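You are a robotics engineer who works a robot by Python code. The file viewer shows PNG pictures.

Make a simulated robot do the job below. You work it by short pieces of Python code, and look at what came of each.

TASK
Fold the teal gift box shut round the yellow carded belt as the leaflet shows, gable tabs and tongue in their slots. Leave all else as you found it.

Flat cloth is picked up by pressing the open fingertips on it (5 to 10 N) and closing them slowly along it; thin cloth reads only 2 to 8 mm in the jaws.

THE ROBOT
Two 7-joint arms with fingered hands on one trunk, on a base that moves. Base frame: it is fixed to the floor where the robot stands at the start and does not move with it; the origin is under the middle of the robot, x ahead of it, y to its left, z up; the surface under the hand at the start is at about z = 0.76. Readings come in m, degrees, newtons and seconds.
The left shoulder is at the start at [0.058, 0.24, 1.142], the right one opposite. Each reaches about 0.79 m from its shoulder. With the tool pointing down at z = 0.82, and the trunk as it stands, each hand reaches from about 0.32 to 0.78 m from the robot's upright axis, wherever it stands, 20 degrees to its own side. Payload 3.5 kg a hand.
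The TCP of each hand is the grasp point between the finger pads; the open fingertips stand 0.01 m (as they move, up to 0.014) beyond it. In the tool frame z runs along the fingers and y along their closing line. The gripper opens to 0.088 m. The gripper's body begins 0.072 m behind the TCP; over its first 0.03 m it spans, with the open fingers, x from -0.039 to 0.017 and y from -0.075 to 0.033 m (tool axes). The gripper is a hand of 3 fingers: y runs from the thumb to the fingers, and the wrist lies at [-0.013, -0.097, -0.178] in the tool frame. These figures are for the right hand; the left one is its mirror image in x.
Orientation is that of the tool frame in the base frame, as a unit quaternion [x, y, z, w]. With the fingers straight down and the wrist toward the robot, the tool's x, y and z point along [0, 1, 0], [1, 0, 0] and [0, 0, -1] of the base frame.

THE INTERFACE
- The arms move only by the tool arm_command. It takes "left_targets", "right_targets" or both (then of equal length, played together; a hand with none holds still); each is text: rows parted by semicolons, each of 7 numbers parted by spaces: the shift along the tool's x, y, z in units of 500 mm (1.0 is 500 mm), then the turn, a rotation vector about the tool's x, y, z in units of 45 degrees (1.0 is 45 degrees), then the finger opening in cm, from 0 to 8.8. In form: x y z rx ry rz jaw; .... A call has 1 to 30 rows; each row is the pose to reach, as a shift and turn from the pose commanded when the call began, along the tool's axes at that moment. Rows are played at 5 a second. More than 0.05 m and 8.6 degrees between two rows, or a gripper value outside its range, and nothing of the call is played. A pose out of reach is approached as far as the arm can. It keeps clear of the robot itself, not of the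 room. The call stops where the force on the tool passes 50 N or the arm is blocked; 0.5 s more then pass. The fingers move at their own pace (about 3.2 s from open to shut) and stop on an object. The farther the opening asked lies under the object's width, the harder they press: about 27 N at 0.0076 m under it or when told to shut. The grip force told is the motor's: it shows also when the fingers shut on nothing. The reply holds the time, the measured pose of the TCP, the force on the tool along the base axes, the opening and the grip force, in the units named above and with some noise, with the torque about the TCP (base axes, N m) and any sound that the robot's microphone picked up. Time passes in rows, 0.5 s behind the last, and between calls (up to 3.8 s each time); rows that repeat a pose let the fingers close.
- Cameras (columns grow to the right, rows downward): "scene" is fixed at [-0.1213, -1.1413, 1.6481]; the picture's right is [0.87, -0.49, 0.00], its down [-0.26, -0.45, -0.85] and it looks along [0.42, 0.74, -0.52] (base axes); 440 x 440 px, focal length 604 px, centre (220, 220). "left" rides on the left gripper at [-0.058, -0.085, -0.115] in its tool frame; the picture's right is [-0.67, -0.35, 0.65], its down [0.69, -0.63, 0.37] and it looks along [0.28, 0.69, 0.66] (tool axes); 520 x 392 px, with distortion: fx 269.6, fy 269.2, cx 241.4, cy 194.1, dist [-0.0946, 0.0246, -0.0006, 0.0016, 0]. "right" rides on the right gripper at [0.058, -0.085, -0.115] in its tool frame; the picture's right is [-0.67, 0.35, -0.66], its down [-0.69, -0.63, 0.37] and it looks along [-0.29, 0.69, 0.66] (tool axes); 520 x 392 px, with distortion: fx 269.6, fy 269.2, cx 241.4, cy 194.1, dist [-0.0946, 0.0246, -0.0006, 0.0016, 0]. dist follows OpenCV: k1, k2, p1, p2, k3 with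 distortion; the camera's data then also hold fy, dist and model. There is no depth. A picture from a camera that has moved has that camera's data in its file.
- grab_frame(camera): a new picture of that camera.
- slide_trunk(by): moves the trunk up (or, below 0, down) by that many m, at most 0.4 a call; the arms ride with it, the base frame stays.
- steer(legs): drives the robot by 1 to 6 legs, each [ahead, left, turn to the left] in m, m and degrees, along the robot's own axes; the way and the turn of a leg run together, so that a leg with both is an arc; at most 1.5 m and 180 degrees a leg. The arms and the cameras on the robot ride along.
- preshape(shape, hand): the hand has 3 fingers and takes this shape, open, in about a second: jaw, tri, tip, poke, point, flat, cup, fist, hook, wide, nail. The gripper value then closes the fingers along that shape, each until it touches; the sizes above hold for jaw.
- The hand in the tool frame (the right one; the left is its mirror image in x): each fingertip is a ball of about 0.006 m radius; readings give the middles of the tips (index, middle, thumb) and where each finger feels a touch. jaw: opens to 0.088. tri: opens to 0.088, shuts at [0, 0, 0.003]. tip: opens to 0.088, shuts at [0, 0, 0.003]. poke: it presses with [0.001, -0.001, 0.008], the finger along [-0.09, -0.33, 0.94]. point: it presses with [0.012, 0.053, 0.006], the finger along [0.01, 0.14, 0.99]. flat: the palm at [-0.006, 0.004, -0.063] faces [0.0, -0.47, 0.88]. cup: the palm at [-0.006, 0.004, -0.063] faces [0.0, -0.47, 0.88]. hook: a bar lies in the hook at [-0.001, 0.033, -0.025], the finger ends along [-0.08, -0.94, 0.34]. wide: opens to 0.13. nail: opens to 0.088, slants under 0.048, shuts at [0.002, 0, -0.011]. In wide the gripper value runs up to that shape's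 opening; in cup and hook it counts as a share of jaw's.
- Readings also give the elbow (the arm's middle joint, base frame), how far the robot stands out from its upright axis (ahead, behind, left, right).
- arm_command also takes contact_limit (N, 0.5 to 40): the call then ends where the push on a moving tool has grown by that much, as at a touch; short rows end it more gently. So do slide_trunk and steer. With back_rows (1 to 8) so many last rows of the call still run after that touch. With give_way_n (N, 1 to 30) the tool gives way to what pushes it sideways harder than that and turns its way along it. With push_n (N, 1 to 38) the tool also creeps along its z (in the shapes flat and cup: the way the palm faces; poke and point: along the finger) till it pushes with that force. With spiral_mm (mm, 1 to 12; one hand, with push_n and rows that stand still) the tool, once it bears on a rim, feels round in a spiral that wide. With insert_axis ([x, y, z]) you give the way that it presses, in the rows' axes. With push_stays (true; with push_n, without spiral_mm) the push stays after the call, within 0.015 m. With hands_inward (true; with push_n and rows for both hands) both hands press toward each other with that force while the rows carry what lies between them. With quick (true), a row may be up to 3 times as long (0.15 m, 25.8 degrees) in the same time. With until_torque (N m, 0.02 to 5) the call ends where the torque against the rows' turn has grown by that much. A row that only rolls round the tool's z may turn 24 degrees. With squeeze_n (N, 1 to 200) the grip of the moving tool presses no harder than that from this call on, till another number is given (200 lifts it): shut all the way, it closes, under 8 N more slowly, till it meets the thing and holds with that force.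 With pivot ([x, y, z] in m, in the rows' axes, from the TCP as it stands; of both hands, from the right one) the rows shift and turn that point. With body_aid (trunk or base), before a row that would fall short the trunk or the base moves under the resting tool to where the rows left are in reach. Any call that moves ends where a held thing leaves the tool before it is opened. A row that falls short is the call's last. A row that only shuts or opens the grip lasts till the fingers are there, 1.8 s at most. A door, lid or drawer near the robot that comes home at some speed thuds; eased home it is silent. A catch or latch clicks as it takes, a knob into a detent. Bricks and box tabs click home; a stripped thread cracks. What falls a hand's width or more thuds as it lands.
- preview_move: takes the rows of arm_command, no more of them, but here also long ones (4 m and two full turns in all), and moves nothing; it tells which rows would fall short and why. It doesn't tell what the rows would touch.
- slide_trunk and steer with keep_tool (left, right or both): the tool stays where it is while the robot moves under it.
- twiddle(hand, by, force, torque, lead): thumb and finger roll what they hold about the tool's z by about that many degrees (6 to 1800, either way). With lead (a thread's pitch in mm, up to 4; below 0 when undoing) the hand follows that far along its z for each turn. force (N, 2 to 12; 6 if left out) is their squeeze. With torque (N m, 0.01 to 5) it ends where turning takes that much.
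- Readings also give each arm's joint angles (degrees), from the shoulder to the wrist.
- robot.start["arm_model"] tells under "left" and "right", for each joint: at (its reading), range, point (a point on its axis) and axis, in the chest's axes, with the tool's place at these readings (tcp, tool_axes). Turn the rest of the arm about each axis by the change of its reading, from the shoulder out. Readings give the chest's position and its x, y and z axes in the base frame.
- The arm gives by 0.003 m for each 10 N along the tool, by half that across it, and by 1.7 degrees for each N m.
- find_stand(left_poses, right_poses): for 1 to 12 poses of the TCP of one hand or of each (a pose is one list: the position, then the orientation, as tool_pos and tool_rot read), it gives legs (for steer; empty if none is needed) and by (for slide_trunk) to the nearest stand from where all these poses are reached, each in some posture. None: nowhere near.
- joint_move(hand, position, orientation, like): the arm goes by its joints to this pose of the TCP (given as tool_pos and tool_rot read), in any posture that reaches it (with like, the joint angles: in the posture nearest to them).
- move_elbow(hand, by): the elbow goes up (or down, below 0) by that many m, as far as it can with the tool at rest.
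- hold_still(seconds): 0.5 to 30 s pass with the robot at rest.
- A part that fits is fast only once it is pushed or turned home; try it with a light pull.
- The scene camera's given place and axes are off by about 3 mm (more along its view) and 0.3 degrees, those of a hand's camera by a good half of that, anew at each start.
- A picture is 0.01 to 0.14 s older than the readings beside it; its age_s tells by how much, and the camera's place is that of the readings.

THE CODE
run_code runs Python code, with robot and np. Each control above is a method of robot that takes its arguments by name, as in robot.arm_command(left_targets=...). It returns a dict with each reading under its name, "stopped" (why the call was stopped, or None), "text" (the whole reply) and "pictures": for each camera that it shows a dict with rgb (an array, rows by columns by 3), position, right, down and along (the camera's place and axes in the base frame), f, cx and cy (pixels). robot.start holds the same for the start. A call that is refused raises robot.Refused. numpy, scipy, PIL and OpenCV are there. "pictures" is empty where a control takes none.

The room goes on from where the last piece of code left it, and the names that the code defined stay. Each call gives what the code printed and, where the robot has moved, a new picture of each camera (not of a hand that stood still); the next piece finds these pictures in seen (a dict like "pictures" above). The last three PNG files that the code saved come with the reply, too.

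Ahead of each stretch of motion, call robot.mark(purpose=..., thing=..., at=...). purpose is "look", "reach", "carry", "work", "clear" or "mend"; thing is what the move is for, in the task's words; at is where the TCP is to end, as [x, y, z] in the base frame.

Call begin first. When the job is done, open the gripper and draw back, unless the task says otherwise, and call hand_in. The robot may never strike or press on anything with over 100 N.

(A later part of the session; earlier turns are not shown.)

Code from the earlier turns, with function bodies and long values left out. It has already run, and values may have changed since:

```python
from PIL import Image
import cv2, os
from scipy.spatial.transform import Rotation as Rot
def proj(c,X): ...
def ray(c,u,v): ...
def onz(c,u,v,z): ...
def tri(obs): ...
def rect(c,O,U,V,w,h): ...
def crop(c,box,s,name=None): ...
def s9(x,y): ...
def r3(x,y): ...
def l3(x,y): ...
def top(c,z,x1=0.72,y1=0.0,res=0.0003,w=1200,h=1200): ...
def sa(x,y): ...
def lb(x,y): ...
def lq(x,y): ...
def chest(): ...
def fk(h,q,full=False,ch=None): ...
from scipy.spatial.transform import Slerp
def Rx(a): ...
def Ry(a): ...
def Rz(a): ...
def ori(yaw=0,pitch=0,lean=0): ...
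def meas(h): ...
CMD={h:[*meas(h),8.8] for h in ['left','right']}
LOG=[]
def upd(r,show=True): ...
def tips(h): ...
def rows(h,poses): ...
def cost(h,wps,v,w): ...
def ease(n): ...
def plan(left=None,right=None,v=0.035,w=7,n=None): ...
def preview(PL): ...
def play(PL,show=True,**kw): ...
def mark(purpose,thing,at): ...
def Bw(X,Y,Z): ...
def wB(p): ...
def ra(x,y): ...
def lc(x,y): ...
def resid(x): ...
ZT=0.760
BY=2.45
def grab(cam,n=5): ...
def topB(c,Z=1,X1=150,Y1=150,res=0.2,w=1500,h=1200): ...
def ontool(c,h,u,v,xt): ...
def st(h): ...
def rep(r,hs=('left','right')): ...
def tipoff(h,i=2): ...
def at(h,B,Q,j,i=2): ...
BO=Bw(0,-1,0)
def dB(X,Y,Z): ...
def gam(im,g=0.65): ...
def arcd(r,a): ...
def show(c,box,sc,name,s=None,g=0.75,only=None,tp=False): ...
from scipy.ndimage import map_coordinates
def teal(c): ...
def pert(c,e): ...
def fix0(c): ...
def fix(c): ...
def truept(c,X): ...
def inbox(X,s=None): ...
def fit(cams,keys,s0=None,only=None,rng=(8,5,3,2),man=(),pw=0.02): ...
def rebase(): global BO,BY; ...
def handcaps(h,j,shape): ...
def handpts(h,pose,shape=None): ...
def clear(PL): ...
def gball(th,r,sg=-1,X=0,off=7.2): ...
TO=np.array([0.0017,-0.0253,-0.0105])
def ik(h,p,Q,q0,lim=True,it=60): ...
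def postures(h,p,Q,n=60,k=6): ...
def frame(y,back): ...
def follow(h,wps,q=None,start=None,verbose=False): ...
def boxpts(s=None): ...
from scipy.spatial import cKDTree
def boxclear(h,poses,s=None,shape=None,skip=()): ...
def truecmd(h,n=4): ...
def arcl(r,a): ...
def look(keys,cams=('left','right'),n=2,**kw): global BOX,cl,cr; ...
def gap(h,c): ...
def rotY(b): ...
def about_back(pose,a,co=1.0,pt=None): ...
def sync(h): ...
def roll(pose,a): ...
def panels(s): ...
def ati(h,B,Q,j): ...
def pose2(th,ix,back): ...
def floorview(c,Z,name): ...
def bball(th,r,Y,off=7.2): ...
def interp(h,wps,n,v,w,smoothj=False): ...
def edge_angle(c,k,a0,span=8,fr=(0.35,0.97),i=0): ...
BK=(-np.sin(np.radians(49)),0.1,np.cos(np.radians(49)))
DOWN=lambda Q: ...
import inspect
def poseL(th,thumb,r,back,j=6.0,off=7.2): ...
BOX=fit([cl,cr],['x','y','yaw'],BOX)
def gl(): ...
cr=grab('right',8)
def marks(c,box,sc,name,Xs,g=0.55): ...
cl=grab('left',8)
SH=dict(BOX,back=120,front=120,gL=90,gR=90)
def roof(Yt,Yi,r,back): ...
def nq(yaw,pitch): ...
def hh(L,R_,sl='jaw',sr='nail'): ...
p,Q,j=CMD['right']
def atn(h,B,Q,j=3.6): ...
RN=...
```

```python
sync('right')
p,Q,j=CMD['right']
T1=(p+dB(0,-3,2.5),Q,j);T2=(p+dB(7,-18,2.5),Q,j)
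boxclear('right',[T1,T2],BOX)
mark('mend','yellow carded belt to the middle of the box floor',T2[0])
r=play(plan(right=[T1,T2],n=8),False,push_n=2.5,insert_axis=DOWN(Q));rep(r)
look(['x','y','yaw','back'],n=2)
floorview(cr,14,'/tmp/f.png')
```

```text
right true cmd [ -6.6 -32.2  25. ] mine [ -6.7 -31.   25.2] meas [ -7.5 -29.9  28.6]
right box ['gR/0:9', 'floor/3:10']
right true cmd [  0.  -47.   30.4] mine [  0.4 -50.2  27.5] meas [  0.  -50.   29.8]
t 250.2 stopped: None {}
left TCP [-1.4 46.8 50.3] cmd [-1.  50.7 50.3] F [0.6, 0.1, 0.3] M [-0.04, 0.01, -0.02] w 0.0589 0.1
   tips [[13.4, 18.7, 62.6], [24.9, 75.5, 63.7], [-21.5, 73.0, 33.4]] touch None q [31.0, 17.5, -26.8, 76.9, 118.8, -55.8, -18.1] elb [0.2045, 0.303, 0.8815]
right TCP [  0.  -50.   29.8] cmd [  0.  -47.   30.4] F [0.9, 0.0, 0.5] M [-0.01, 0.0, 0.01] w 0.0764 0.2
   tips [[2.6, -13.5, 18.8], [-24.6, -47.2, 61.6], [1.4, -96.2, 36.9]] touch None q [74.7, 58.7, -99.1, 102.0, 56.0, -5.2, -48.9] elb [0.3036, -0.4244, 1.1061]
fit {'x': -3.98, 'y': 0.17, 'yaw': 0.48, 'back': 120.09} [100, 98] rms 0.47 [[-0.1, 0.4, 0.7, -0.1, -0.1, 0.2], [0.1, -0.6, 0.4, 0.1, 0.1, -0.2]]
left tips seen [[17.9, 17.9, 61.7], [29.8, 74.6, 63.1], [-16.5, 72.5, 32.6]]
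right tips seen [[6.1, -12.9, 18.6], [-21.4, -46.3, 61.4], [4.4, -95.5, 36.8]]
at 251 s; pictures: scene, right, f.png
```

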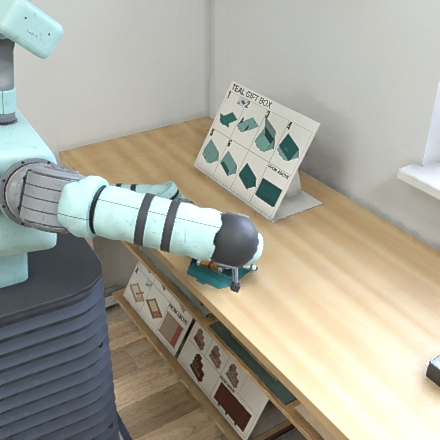

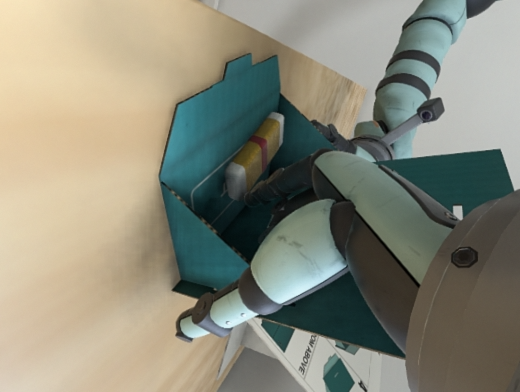

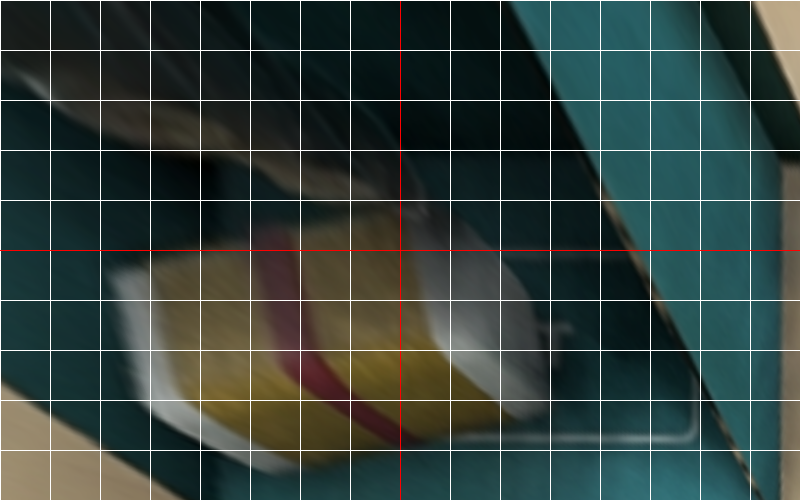

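```python
rebase()
Q=CMD['right'][1]
W1=ati('right',(3,-6,25),Q,8.8);W2=ati('right',(-7,12,24),Q,8.8);W3=ati('right',(-7.5,13,19),Q,8.8)
boxclear('right',[W1,W2,W3],BOX)
mark('mend','yellow carded belt to the middle of the box floor',W3[0])
r=play(plan(right=[W1,W2,W3],n=7),False);rep(r,('right',))
p=CMD['right'][0];T=(p+dB(9,-19,0),Q,8.8)
PL=plan(right=[T],n=7);PL['right']=[tuple(CMD['right'])]*3+PL['right']
mark('mend','yellow carded belt to the middle of the box floor',T[0])
r=play(PL,False,push_n=5,insert_axis=DOWN(Q));rep(r)
look(['x','y','yaw','back'],n=2)
floorview(cr,14,'/tmp/f.png')
```

```text
right box ['front/10:9', 'gR/0:14', 'floor/3:11']
t 252.2 stopped: None {}
right TCP [ -9.1 -39.   30.2] cmd [ -9.9 -35.9  29.7] F [-0.2, 0.3, 0.1] M [-0.04, 0.0, 0.01] w 0.0825 0.0
   tips [[-7.6, 8.2, 20.5], [-33.7, -36.0, 62.0], [-9.2, -88.1, 39.2]] touch None q [68.8, 59.8, -92.1, 105.8, 52.9, -11.2, -46.4] elb [0.2908, -0.4372, 1.0857]
right true cmd [ -0.8 -57.7  26. ] mine [ -0.9 -54.9  29.7] meas [ -2.3 -54.8  27.5]
t 254.7 stopped: None {}
left TCP [ 2.9 46.9 50.4] cmd [ 3.4 50.5 50.3] F [0.3, -0.3, 0.2] M [0.0, 0.03, 0.03] w 0.0602 0.0
   tips [[18.5, 16.6, 63.4], [29.4, 75.3, 63.8], [-17.1, 73.2, 33.6]] touch None q [31.1, 17.4, -26.8, 76.7, 118.9, -55.9, -18.2] elb [0.2064, 0.2998, 0.8843]
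right TCP [ -2.3 -54.8  27.5] cmd [ -0.8 -57.7  26. ] F [-1.4, 1.1, 5.9] M [0.24, 0.09, 0.03] w 0.0814 0.0
   tips [[-0.9, -5.8, 17.2], [-27.0, -52.1, 59.3], [-2.2, -104.0, 36.1]] touch [[0.0032, 0.0547, 0.0038], None, None] q [75.7, 59.5, -101.5, 101.7, 55.3, -2.1, -49.3] elb [0.303, -0.4287, 1.1115]
fit {'x': 1.22, 'y': -3.09, 'yaw': 0.21, 'back': 120.08} [100, 102] rms 0.46 [[0.2, 0.5, 0.7, -0.1, -0.0, 0.2], [0.5, -0.2, 0.3, -0.0, 0.2, -0.1]]
left tips seen [[17.4, 19.1, 62.6], [28.5, 77.8, 63.1], [-17.9, 75.9, 32.8]]
right tips seen [[-2.0, -1.9, 18.1], [-28.4, -48.2, 60.1], [-3.6, -100.1, 36.9]]
at 257 s; pictures: scene, right, f.png
```

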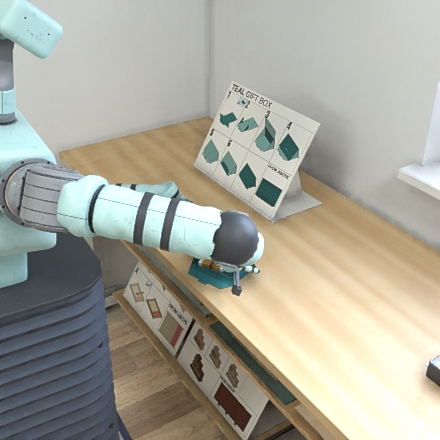

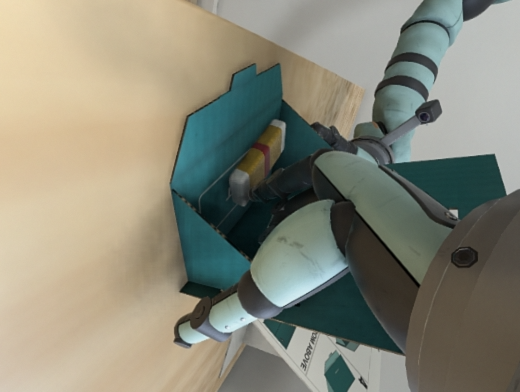

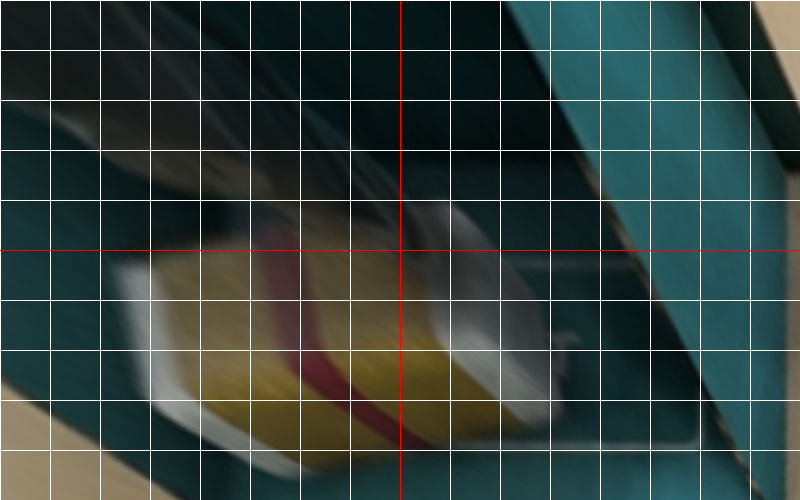

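```python
p,Q,j=CMD['right'];T=(p+dB(8,6,0),Q,3.9)
boxclear('right',[T],BOX)
SMOOTHJ=True;PL=plan(right=[T],n=12);SMOOTHJ=False
mark('mend','yellow carded belt to the middle of the box floor',T[0])
r=play(PL,False,push_n=4,insert_axis=DOWN(Q),squeeze_n=4);rep(r)
look(['x','y','yaw','back'],n=1);look(['x','y','yaw','back'],n=2)
floorview(cr,14,'/tmp/f.png')
```

```text
right box ['gR/0:2']
right true cmd [  7.3 -51.6  27.4] mine [  7.2 -51.7  26. ] meas [  7.8 -51.5  28.2]
t 293.9 stopped: None {}
left TCP [ 2.9 46.7 50.4] cmd [ 3.4 50.5 50.3] F [-0.1, 0.9, 0.3] M [0.01, -0.02, -0.02] w 0.0607 0.0
   tips [[18.5, 16.4, 63.5], [29.4, 75.1, 63.8], [-17.0, 73.0, 33.6]] touch None q [31.0, 17.5, -26.8, 76.8, 118.8, -55.8, -18.2] elb [0.2029, 0.3023, 0.8819]
right TCP [  7.8 -51.5  28.2] cmd [  7.3 -51.6  27.4] F [0.2, -0.7, 2.7] M [0.06, 0.0, -0.02] w 0.0747 3.9
   tips [[11.6, -13.6, 18.5], [-22.4, -48.2, 64.3], [11.2, -86.0, 31.8]] touch [[0.0024, 0.0444, 0.0085], None, None] q [76.1, 58.1, -101.1, 100.7, 55.6, -3.3, -48.5] elb [0.3059, -0.4205, 1.1109]
fit {'x': 1.9, 'y': -2.54, 'yaw': 0.35, 'back': 120.01} [101, 99] rms 0.47 [[0.0, 0.6, 0.7, -0.1, -0.1, 0.2], [-0.2, -0.5, 0.5, -0.0, 0.1, -0.2]]
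left tips seen [[16.9, 18.4, 62.4], [28.1, 77.1, 63.0], [-18.2, 75.3, 32.6]]
right tips seen [[9.6, -10.5, 18.1], [-24.7, -44.9, 63.9], [8.8, -82.9, 31.6]]
fit {'x': 1.8, 'y': -2.45, 'yaw': 0.45, 'back': 120.04} [101, 107] rms 0.48 [[-0.0, 0.6, 0.7, -0.1, -0.0, 0.1], [-0.1, -0.5, 0.5, 0.0, 0.1, -0.2]]
left tips seen [[17.0, 18.3, 62.4], [28.4, 76.9, 63.0], [-18.0, 75.2, 32.6]]
right tips seen [[9.5, -10.6, 18.1], [-24.8, -44.8, 63.9], [8.7, -82.9, 31.6]]
at 299 s; pictures: scene, right, f.png
```

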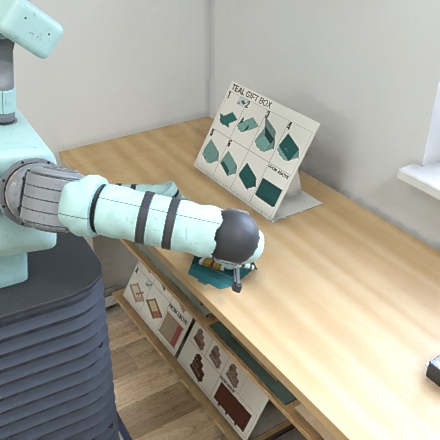

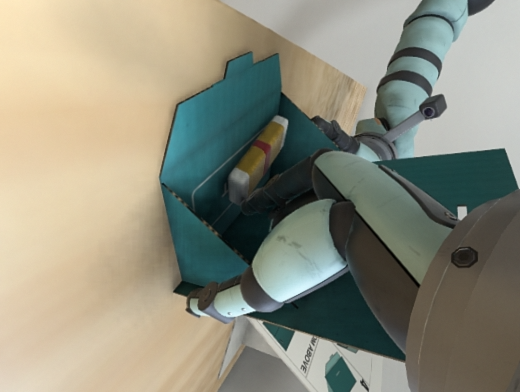

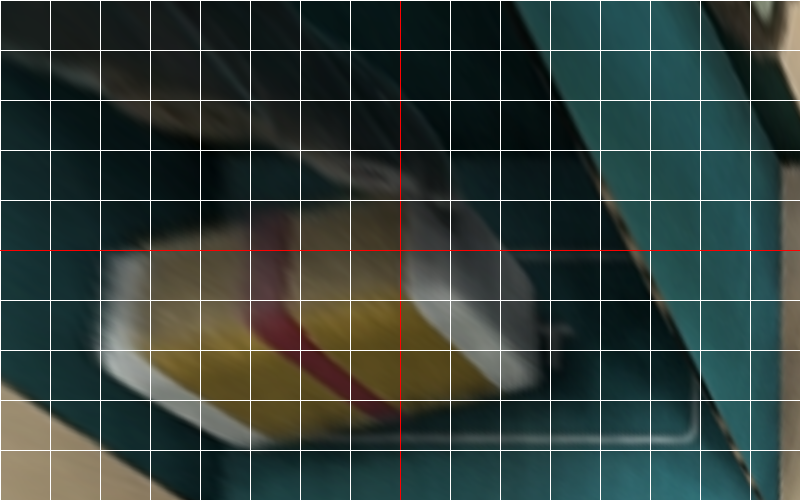

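```python
rebase()
p,Q,j=CMD['right']
SB=atn('right',(-140,-5,45),nq(45,10),0.8)
WR=[(p+dB(-5,0,7),Q,7.7),(p+dB(-40,0,12),Q,8.2),(p+dB(-85,0,22),Q,8.2),(SB[0],SB[1],8.2)]
pl,Ql,_=CMD['left']
LG=roof(28,18,29.5,(0.22,0.68,0.7));QL=LG[1];print(LG[2])
def fball(f,r,Y,off=6.6):
    a=np.radians(120+f);return np.array([r*np.cos(a)+off*np.sin(a),Y,79.1+r*np.sin(a)-off*np.cos(a)])
def att(h,B,Q,j): return (Bw(*B)-Q@np.array([0,-(j*0.005+0.0065),0.003]),Q,j)
Qm=Slerp([0,1],Rot.from_matrix([Ql,QL]))(0.45).as_matrix()
WL=[(pl+dB(6,20,5),Ql,6.0),(pl+dB(35,35,35),Qm,6.0),(Bw(50,65,115),QL,6.0)]
PL=plan(left=WL,right=WR,v=0.014,w=6);print(len(PL['left']));preview(PL);clear(PL)
boxclear('right',PL['right'],BOX);boxclear('left',PL['left'],BOX)
follow('left',WL);follow('right',WR)
```

```text
2.96
20
every row is in reach
left fingertips at the last pose, as now bent (base frame): [[0.551, 0.008, 0.873], [0.506, 0.037, 0.897], [0.479, -0.005, 0.872]]
right fingertips at the last pose, as now bent (base frame): [[0.389, -0.087, 0.797], [0.377, -0.135, 0.841], [0.361, -0.154, 0.786]]
hand-hand [38, 44, 56, 70, 87, 105, 121, 126, 129, 131, 132, 133, 133, 133, 133, 131, 128, 124, 119, 117]
left table [28, 29, 31, 34, 38, 44, 49, 55, 61, 66, 71, 76, 80, 85, 89, 93, 98, 102, 105, 105]
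right table [15, 18, 20, 22, 25, 29, 31, 33, 35, 37, 39, 38, 35, 33, 30, 27, 25, 21, 19, 17]
right box ['front/10:8', 'front/10:14', 'floor/3:20', 'floor/3:21', 'flap/3:24', 'flap/3:28', 'flap/3:31', 'tong/3:33', 'tong/3:35', 'tong/3:38', 'tong/3:40', 'tong/3:43', 'tong/3:44', 'tong/3:46', 'tong/3:47', 'tong/3:47', 'tong/3:46', 'tong/3:44', 'flap/3:41', 'flap/3:39']
left box ['back/3:1', 'back/3:3', 'back/3:7', 'back/3:10', 'back/3:16', 'back/3:23', 'gL/3:28', 'back/0:29', 'back/0:28', 'back/0:27', 'back/0:26', 'back/0:25', 'front/0:23', 'front/0:22', 'front/0:21', 'front/0:21', 'front/0:21', 'front/0:21', 'front/0:22', 'front/0:23']
left [28.0, 14.0, -25.0, 110.0, 39.0, -75.0, 88.0] err 0.0001 [0.19 0.29 0.87]
right [47.0, 68.0, -71.0, 123.0, 66.0, -29.0, 8.0] err 0.0002 [ 0.22 -0.49  1.05]
at 302 s; pictures: scene
```

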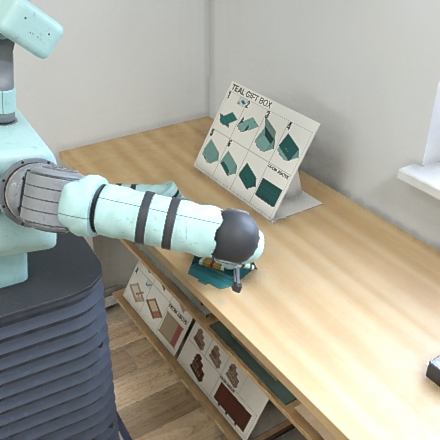

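```python
mark('reach','front panel of the gift box',WL[-1][0])
r=play(PL,False,squeeze_n=200);rep(r)
upd(robot.preshape(shape='jaw',hand='left'),False);CMD['left'][2]=8.8
r=upd(robot.preshape(shape='nail',hand='right'),False);CMD['right'][2]=8.8;rep(r)
look(['x','y','yaw','back','front'],cams=('left','right','scene'),n=2)
show(cl,np.array([0,0,520,392]),2,'/tmp/l.png',BOX)
show(cr,np.array([0,0,520,392]),2,'/tmp/r.png',BOX)
```

```text
t 307.0 stopped: None {}
left TCP [ 49.1  62.1 113.9] cmd [ 50.  65. 115.] F [-0.5, 0.2, -0.4] M [-0.01, 0.02, 0.01] w 0.0607 0.1
   tips [[83.8, 51.1, 111.4], [53.7, 96.1, 136.6], [12.6, 68.4, 111.6]] touch None q [28.2, 13.6, -25.0, 110.3, 37.8, -75.5, 88.2] elb [0.1869, 0.2837, 0.873]
right TCP [-131.     2.3   35.8] cmd [-130.6    2.9   35. ] F [-0.3, -0.8, 0.0] M [-0.01, 0.0, -0.02] w 0.0784 0.0
   tips [[-99.3, 34.3, 39.6], [-132.4, -9.7, 74.7], [-163.9, -30.4, 26.5]] touch None q [48.7, 68.2, -72.1, 123.4, 65.3, -29.7, 9.8] elb [0.2218, -0.4834, 1.0605]
t 308.8 stopped: None {}
left TCP [ 49.   62.2 114.1] cmd [ 50.  65. 115.] F [0.2, -0.1, 0.3] M [0.02, 0.0, 0.03] w 0.0831 0.1
   tips [[95.2, 44.9, 116.3], [98.1, 54.6, 105.5], [0.5, 72.8, 113.6]] touch None q [28.2, 13.6, -25.0, 110.3, 37.8, -75.4, 88.2] elb [0.1884, 0.2817, 0.872]
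right TCP [-131.2    2.2   35.8] cmd [-130.6    2.9   35. ] F [0.2, -0.8, 0.4] M [0.0, 0.01, -0.01] w 0.0859 0.0
   tips [[-96.7, 36.8, 41.7], [-132.6, -9.7, 74.7], [-165.9, -33.0, 27.3]] touch None q [48.7, 68.3, -72.1, 123.4, 65.2, -29.7, 9.7] elb [0.2218, -0.4834, 1.0605]
fit {'x': -0.15, 'y': 0.64, 'yaw': -0.55, 'back': 120.01, 'front': -0.33} [87, 66, 120] rms 0.36 [[0.6, 0.3, 0.1, -0.2, 0.0, 0.2], [0.1, -0.3, 0.5, 0.2, 0.0, 0.0], [-0.0, -0.0, 0.0, 0.0, -0.1, -0.1]]
left tips seen [[94.1, 44.8, 115.5], [96.9, 54.5, 104.7], [-0.9, 72.1, 113.1]]
right tips seen [[-96.6, 36.3, 42.1], [-131.9, -10.7, 74.9], [-164.8, -34.3, 27.3]]
at 309 s; pictures: scene, right, left, l.png, r.png
```

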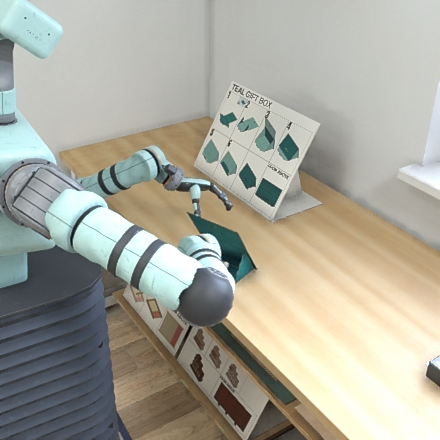

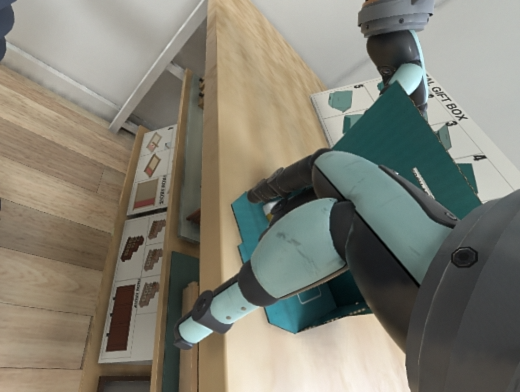

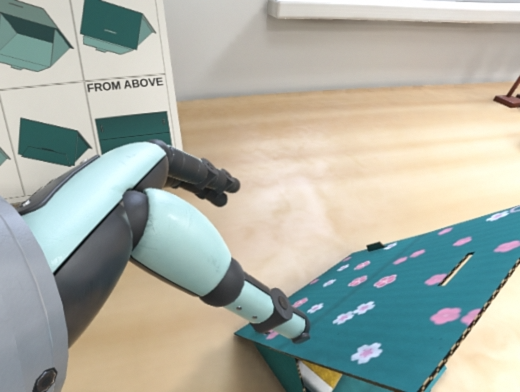

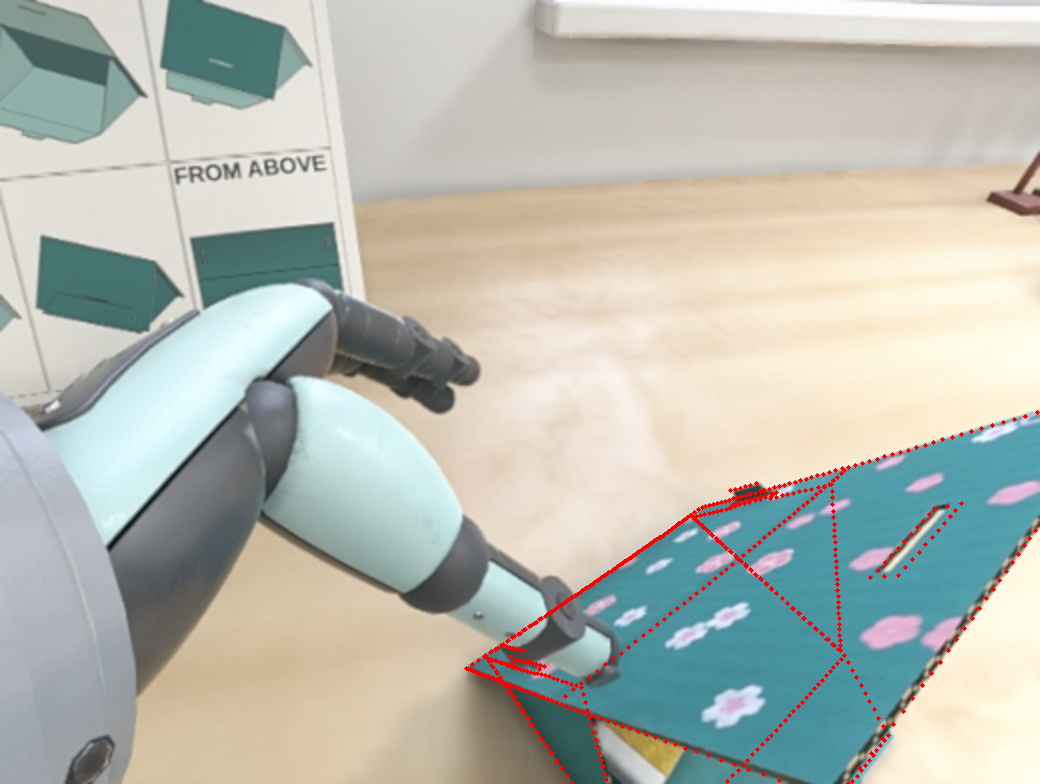

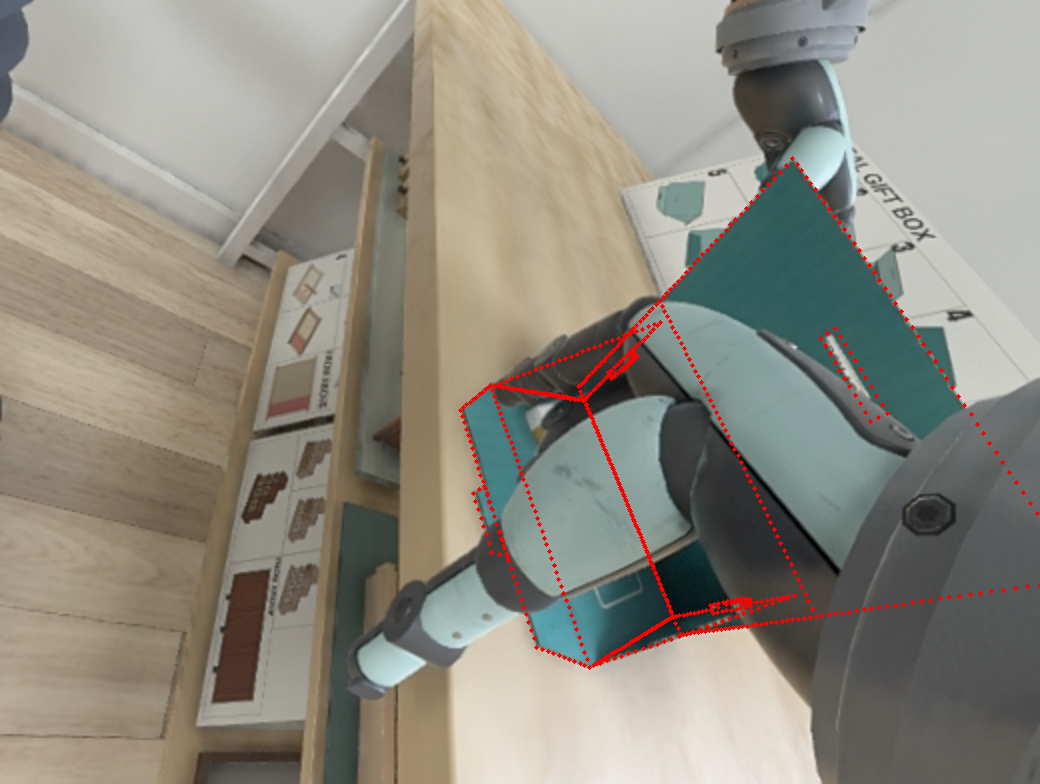

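```python
e_=cl['e'];cl=grab('left',8);cl['e']=e_
def rect(c,fn,ra,rb,sc=8):
    A,B=np.meshgrid(np.arange(ra[0],ra[1],1/sc),np.arange(rb[0],rb[1],1/sc))
    X=fn(A.ravel(),B.ravel());u=proj(fix(c),X)
    im=np.stack([map_coordinates(c['rgb'][...,k].astype(float),u[:,::-1].T,order=3,mode='nearest') for k in range(3)],-1).reshape(*A.shape,3).clip(0,255).astype(np.uint8)
    return np.ascontiguousarray(im)
def BB(X,Y,Z,s=None):
    s=s or BOX;return np.stack([X,Y,Z],-1)/1000@Rz(BY+s['yaw']).T+Bw(s['x'],s['y'],0)
def ffn(Y,r,off=0.6):
    a=np.radians(BOX['back']+BOX['front']);b=np.radians(BOX['back'])
    return BB(45.3+90.5*np.cos(b)+r*np.cos(a)+off*np.sin(a),-Y,0.7+90.5*np.sin(b)+r*np.sin(a)-off*np.cos(a))
im=rect(cl,ffn,(-80,40),(-10,95))
for r_ in range(-10,95,5):
    cv2.line(im,(420,(r_+10)*8),(470,(r_+10)*8),(255,0,0),1);cv2.putText(im,str(r_),(380,(r_+10)*8+4),0,0.5,(255,255,0),1)
Image.fromarray(im).save('/tmp/a.png')
prof=rect(cl,ffn,(0,12),(55,70),4)[...,0].mean(1);print([(55+i/4,int(v)) for i,v in enumerate(prof)][10:45])
prof=rect(cl,ffn,(0,12),(82,92),4)[...,0].mean(1);print([(82+i/4,int(v)) for i,v in enumerate(prof)])
cs_=grab('scene',8);show(cs_,np.array([190,75,330,225]),7,'/tmp/s.png')
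```

```text
[(57.5, 53), (57.75, 54), (58.0, 55), (58.25, 56), (58.5, 58), (58.75, 61), (59.0, 64), (59.25, 66), (59.5, 68), (59.75, 68), (60.0, 67), (60.25, 65), (60.5, 63), (60.75, 61), (61.0, 60), (61.25, 65), (61.5, 78), (61.75, 103), (62.0, 135), (62.25, 170), (62.5, 200), (62.75, 220), (63.0, 227), (63.25, 221), (63.5, 203), (63.75, 176), (64.0, 144), (64.25, 113), (64.5, 88), (64.75, 72), (65.0, 63), (65.25, 59), (65.5, 57), (65.75, 56), (66.0, 55)]
[(82.0, 56), (82.25, 56), (82.5, 55), (82.75, 55), (83.0, 55), (83.25, 54), (83.5, 54), (83.75, 54), (84.0, 54), (84.25, 55), (84.5, 55), (84.75, 56), (85.0, 56), (85.25, 57), (85.5, 58), (85.75, 60), (86.0, 62), (86.25, 65), (86.5, 65), (86.75, 63), (87.0, 61), (87.25, 61), (87.5, 61), (87.75, 62), (88.0, 62), (88.25, 63), (88.5, 64), (88.75, 64), (89.0, 65), (89.25, 66), (89.5, 67), (89.75, 68), (90.0, 69), (90.25, 70), (90.5, 72), (90.75, 73), (91.0, 74), (91.25, 76), (91.5, 77), (91.75, 79)]
at 309 s; pictures: a.png, s.png
```

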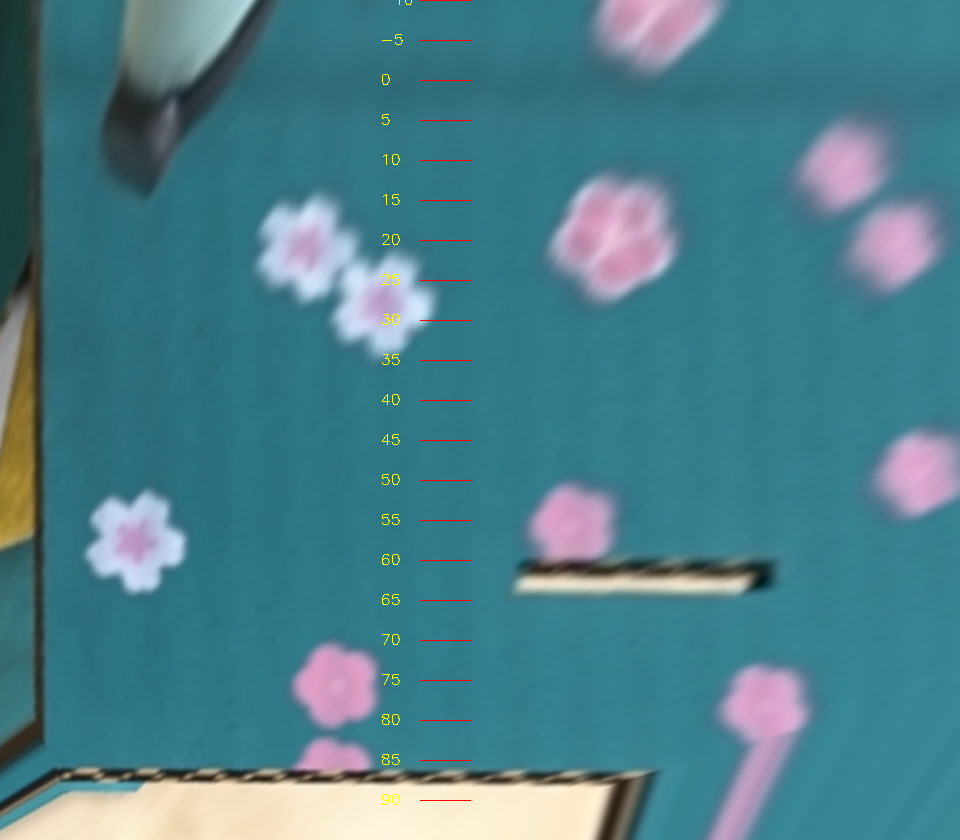

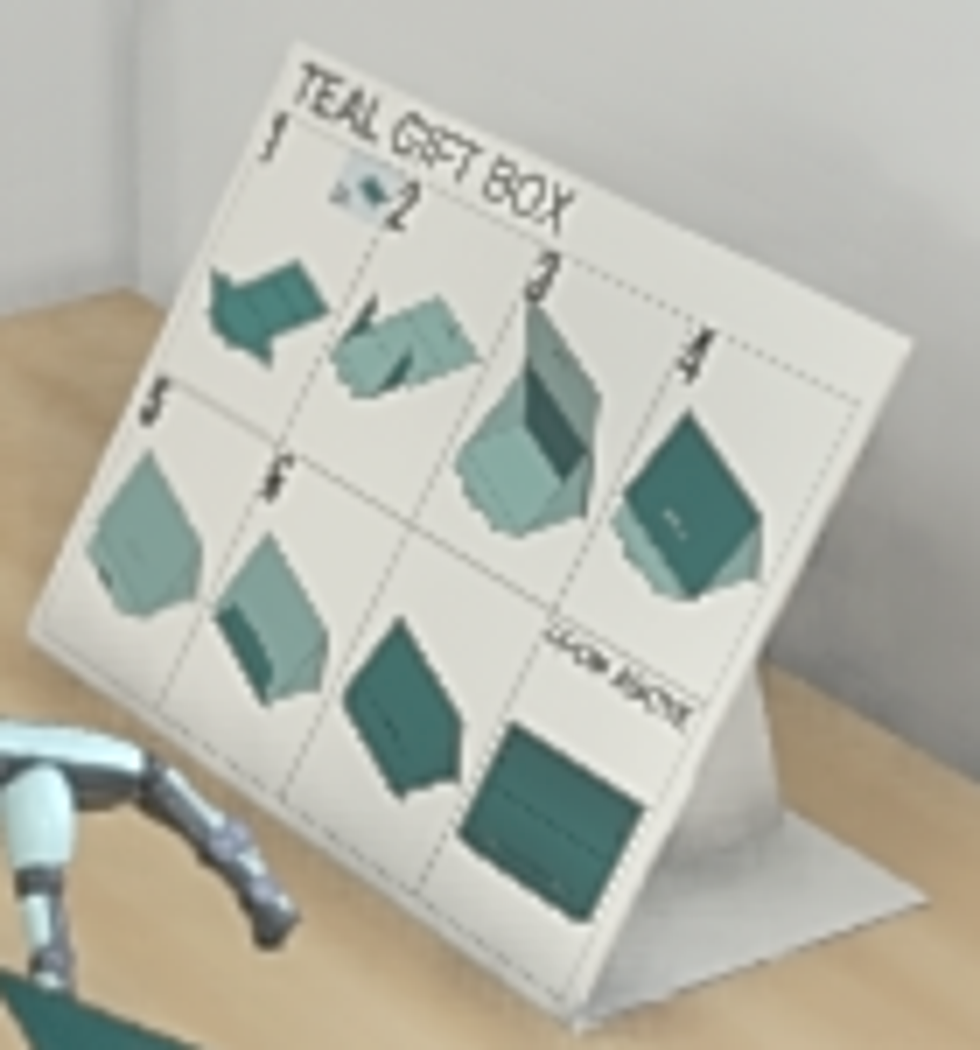

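```python
rebase()
JL=3.3
A0=att('left',fball(0,42,29,14),QL,JL)
SMOOTHJ=True;P1=plan(left=[A0],right=[(CMD['right'][0],CMD['right'][1],2.5)],n=12);SMOOTHJ=False
old=CMD['left'];CMD['left']=list(A0)
WF=[att('left',fball(f,r_,29),QL,JL) for f,r_ in [(0,40),(12,36),(25,32.5),(40,31),(55,30.5),(70,30.5),(82,30.5)]]
P2=plan(left=WF,n=17);CMD['left']=old
PL={'left':P1['left']+P2['left'],'right':P1['right']+[(CMD['right'][0],CMD['right'][1],0.8)]*17}
preview(PL);clear(PL);boxclear('left',P1['left'],BOX)
mark('work','front panel of the gift box',WF[-1][0])
r=play(PL,False,squeeze_n=200);rep(r)
BOX.update(front=80);look(['x','y','yaw','back','front'],cams=('left','right','scene'),n=2,rng=(14,8,5,3,2))
show(cl,np.array([0,0,520,392]),2,'/tmp/l.png',BOX)
show(cr,np.array([0,0,520,392]),2,'/tmp/r.png',BOX)
```

```text
every row is in reach
left fingertips at the last pose, as now bent (base frame): [[0.527, -0.051, 0.838], [0.526, -0.042, 0.827], [0.429, -0.064, 0.835]]
right fingertips at the last pose, as now bent (base frame): [[0.392, -0.078, 0.802], [0.377, -0.134, 0.835], [0.356, -0.169, 0.787]]
hand-hand [104, 104, 104, 104, 104, 102, 99, 94, 95, 94, 92, 91, 89, 87, 84, 82, 79, 77, 75, 73, 71, 69, 68, 67, 66, 64, 63, 62, 62]
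left table [99, 100, 101, 102, 103, 104, 105, 106, 107, 107, 108, 109, 108, 106, 103, 100, 97, 94, 91, 88, 85, 81, 78, 75, 71, 68, 64, 61, 60]
right table [17, 17, 18, 19, 19, 20, 20, 34, 35, 35, 36, 36, 38, 38, 38, 38, 38, 38, 38, 38, 38, 38, 38, 38, 38, 38, 38, 38, 38]
left box ['front/0:11', 'front/0:10', 'front/0:10', 'front/0:10', 'front/0:9', 'front/0:9', 'front/0:9', 'front/0:9', 'front/0:8', 'front/1:8', 'front/1:7', 'front/1:7']
t 315.0 stopped: None {}
left TCP [-9.5 22.9 74.6] cmd [-7.9 25.8 75.9] F [-0.1, 0.6, 0.9] M [-0.03, -0.01, -0.02] w 0.0332 0.1
   tips [[11.4, 11.8, 75.4], [12.7, 21.5, 66.0], [-32.7, 26.4, 73.4]] touch None q [27.5, 12.8, -38.8, 107.9, 23.8, -69.4, 99.7] elb [0.1794, 0.2745, 0.8684]
right TCP [-131.1    0.2   35.8] cmd [-130.5    1.    35. ] F [0.1, -0.2, 0.2] M [0.0, -0.03, 0.0] w 0.0064 0.2
   tips [[-127.0, 8.5, 47.7], [-132.3, -10.9, 73.5], [-140.3, -6.3, 45.0]] touch None q [48.7, 68.3, -72.1, 123.4, 65.3, -29.7, 9.7] elb [0.2218, -0.4834, 1.0605]
fit {'x': -11.25, 'y': 0.2, 'yaw': 3.12, 'back': 120.39, 'front': 94.76} [44, 7, 44] rms 0.59 [[0.0, 0.1, -0.1, 0.1, -0.0, 0.1], [0.0, -0.1, 0.1, 0.1, -0.0, -0.0], [0.2, 0.0, -0.0, -0.1, 0.4, -0.0]]
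left tips seen [[23.4, 10.4, 75.5], [25.2, 20.0, 66.2], [-19.9, 27.4, 73.5]]
right tips seen [[-115.1, 14.8, 47.9], [-121.4, -4.2, 73.6], [-129.2, 0.8, 45.1]]
at 315 s; pictures: scene, right, left, l.png, r.png
```

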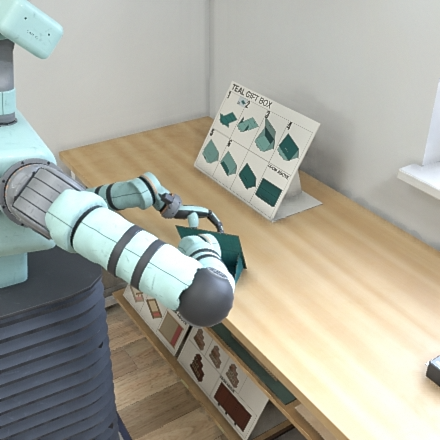

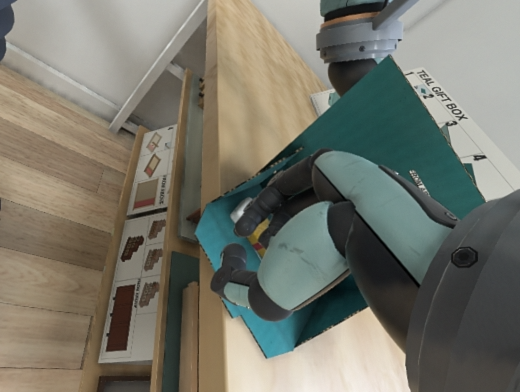

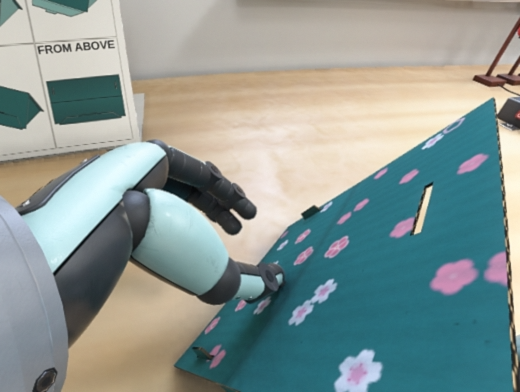

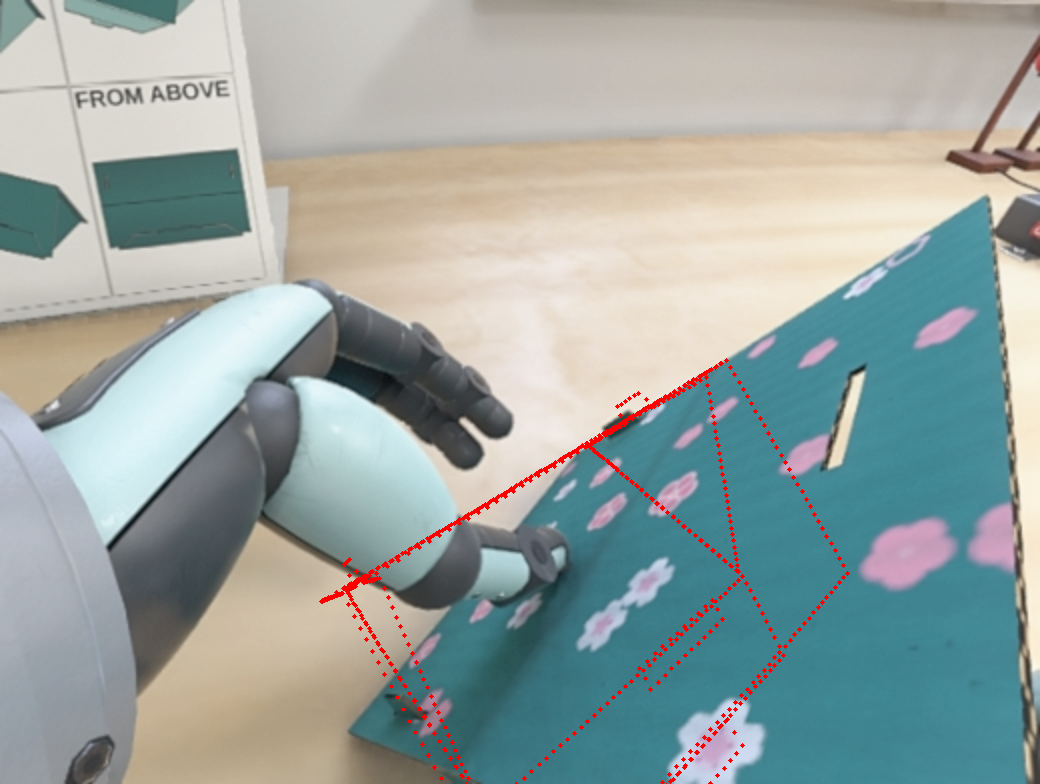

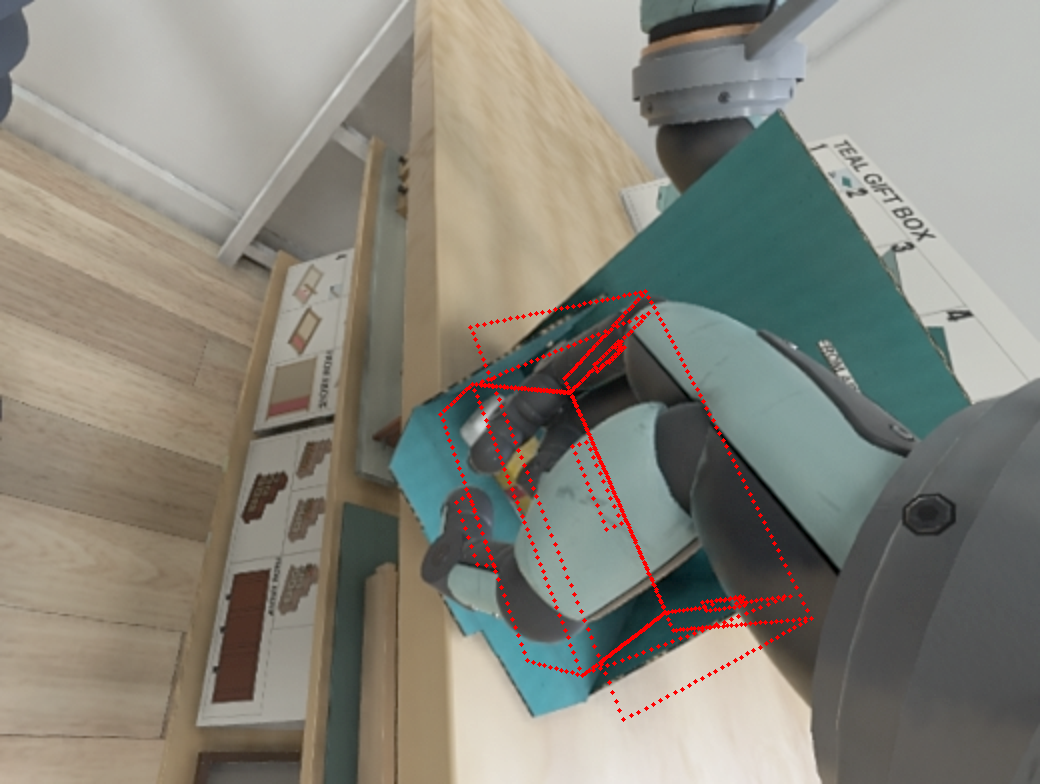

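```python
for c in (cl,cr): c['e']=np.zeros(6)
BOX=fit([cl,cr],['x','y','yaw','front'],dict(BOX,x=-36,y=0,yaw=9,back=120,front=2),rng=(3,),man=[(cl,'back',0,175,366),(cl,'front',2,494,98),(cr,'front',3,391,55),(cr,'flap',2,267,358),(cr,'flap',3,194,231)])
look(['x','y','yaw','back','front'],cams=('left','right','scene'),n=3)
show(cl,np.array([0,0,520,392]),2,'/tmp/l.png',BOX)
show(cr,np.array([0,0,520,392]),2,'/tmp/r.png',BOX)
print(Bw(BOX['x'],BOX['y'],0),BY+BOX['yaw'])
for k in ('floor','flap','tong'): print(k,panels(BOX)[k].round(3).tolist())
```

```text
fit {'x': -35.07, 'y': 1.15, 'yaw': 19.59, 'front': 0.14} [11, 32] rms 1.29 [[-0.0, -0.3, -0.4, 0.2, 0.1, 0.3], [0.1, 0.1, 0.0, 0.2, 0.0, -0.1]]
fit {'x': -35.83, 'y': 1.27, 'yaw': 20.1, 'back': 119.99, 'front': 0.33} [90, 79, 75] rms 0.33 [[0.6, 0.6, -0.4, -0.2, 0.1, 0.0], [0.6, -0.1, 0.7, 0.2, 0.1, 0.1], [0.0, -0.0, 0.0, 0.1, -0.0, 0.0]]
left tips seen [[46.5, -6.1, 74.9], [51.0, 2.6, 65.5], [10.1, 22.9, 73.0]]
right tips seen [[-82.0, 38.1, 48.3], [-93.7, 21.7, 73.9], [-99.5, 28.8, 45.5]]
[ 0.46108452 -0.08588168  0.76      ] 43.05720800872216
floor [[0.449, -0.007, 0.761], [0.539, -0.103, 0.761], [0.473, -0.165, 0.761], [0.383, -0.069, 0.761]]
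flap [[0.383, -0.069, 0.761], [0.473, -0.165, 0.761], [0.441, -0.173, 0.761], [0.373, -0.1, 0.761]]
tong [[0.397, -0.126, 0.761], [0.417, -0.147, 0.761], [0.409, -0.151, 0.761], [0.393, -0.133, 0.761]]
at 315 s; pictures: l.png, r.png
```

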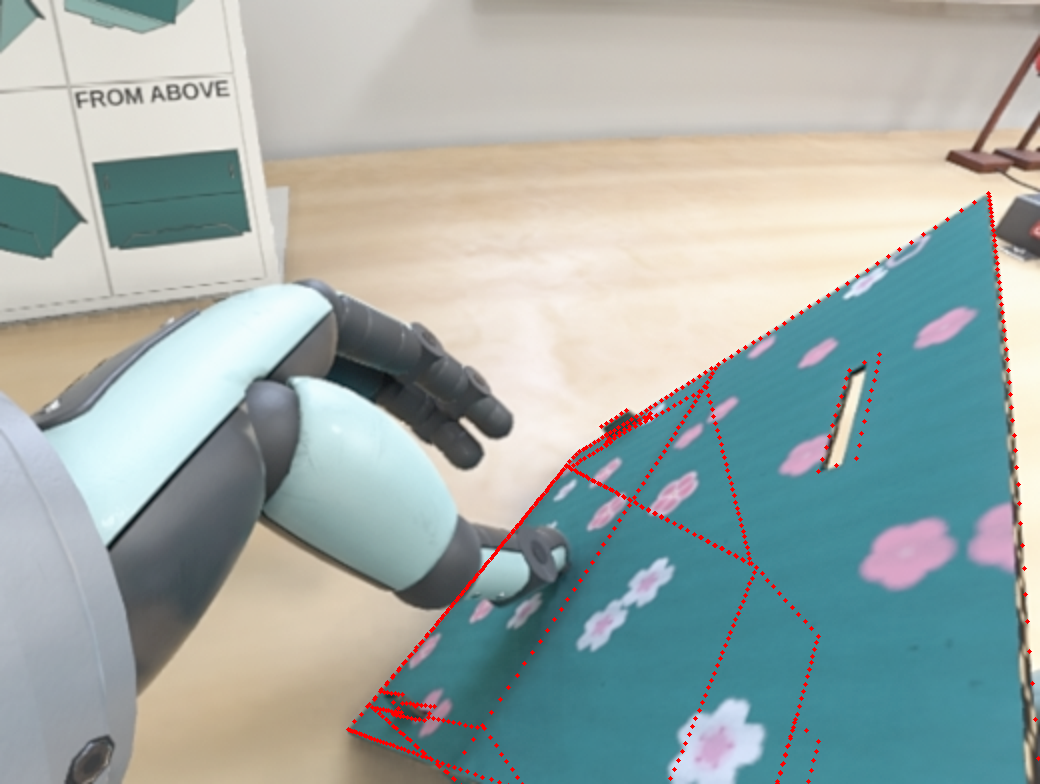

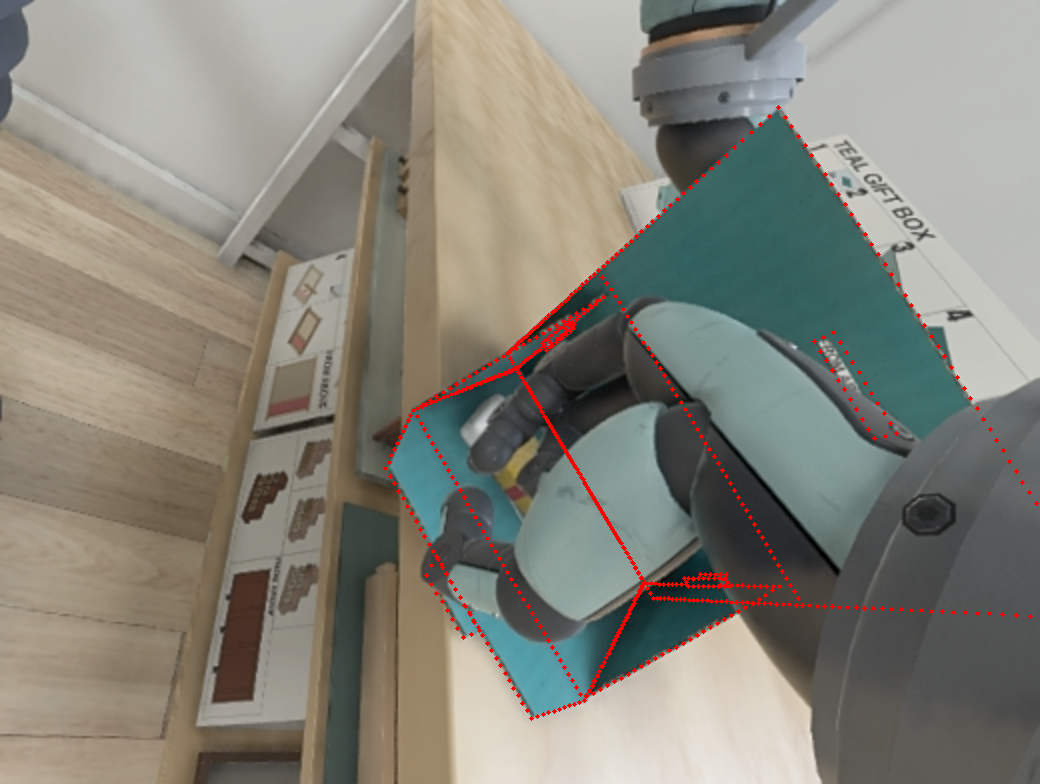

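```python
rebase()
BO0,BY0=BO.copy(),BY
BO1,BY1=np.array([0.528,-0.074,ZT]),9.0
def anch(lean,Z=7.2):
    l=np.radians(lean);return pose2((-67,-44,Z),(-54,22,Z),(-np.sin(l),0.2*np.sin(l),np.cos(l)))
for l0 in (25,35,45):
    BO,BY=BO0,BY0
    W=[anch(l0,35),anch(l0,10)];q=follow('right',W);boxclear('right',W,BOX,'tip')
    W2=[]
    for f in (0.33,0.67,1):
        BO,BY=BO0+(BO1-BO0)*f,BY0+(BY1-BY0)*f;W2.append(anch(l0+(55-l0)*f))
    q=follow('right',W2,q,W[-1])
for f_ in (30,50,60,70,80,90,100): boxclear('right',W2[-1:],dict(BOX,front=f_),'tip',skip=('flap','tong','floor'))
q=follow('right',[atn('right',(-140,-5,45),nq(45,10),0.8),atn('right',(-90,8,7),nq(45,6),0.8)],q,W2[-1])
LG=roof(28,18,29.5,(0.22,0.68,0.7));QL=LG[1]
A0=att('left',fball(0,48,20,30),QL,JL);q=follow('left',[A0]);follow('left',[LG],q,A0)
print([hh(att('left',fball(f,35,20),QL,JL),W2[-1],'jaw','tip') for f in (0,30,60,90)])
BO,BY=BO0,BY0
boxclear('right',[(CMD['right'][0],CMD['right'][1],8.8)],BOX,'tip')
```

```text
right [56.0, 62.0, -74.0, 104.0, 119.0, -43.0, -88.0] err 0.0002 [ 0.26 -0.46  1.06]
right box ['flap/3:27', 'flap/3:2']
right [18.0, 38.0, -43.0, 112.0, 21.0, -35.0, -34.0] err 0.0001 [ 0.14 -0.4   0.9 ]
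right [50.0, 64.0, -72.0, 107.0, 117.0, -33.0, -101.0] err 0.0002 [ 0.24 -0.47  1.05]
right box ['flap/3:27', 'flap/3:2']
right [17.0, 36.0, -41.0, 112.0, 24.0, -36.0, -39.0] err 0.0002 [ 0.13 -0.4   0.89]
right [41.0, 64.0, -66.0, 108.0, 120.0, -27.0, -118.0] err 0.0002 [ 0.21 -0.48  1.03]
right box ['flap/3:27', 'flap/3:2']
right [73.0, 50.0, -112.0, 113.0, 131.0, 54.0, -143.0] err 0.0001 [ 0.32 -0.4   1.07]
right box ['gR/0:27']
right box ['gR/0:27']
right box ['front/9:22']
right box ['front/9:13']
right box ['front/8:4']
right box ['front/8:-2']
right box ['front/4:3']
right [91.0, 45.0, -123.0, 107.0, 164.0, 26.0, -79.0] err 0.0002 [ 0.35 -0.35  1.14]
left [48.0, 21.0, -36.0, 94.0, 55.0, -63.0, 81.0] err 0.0001 [0.28 0.3  0.94]
left [39.0, 20.0, -39.0, 91.0, 47.0, -52.0, 75.0] err 0.0001 [0.24 0.3  0.91]
['91(0,7)', '73(0,8)', '55(0,7)', '42(0,7)']
right box ['gL/3:17']
at 315 s; pictures: none, as the robot has not moved
```

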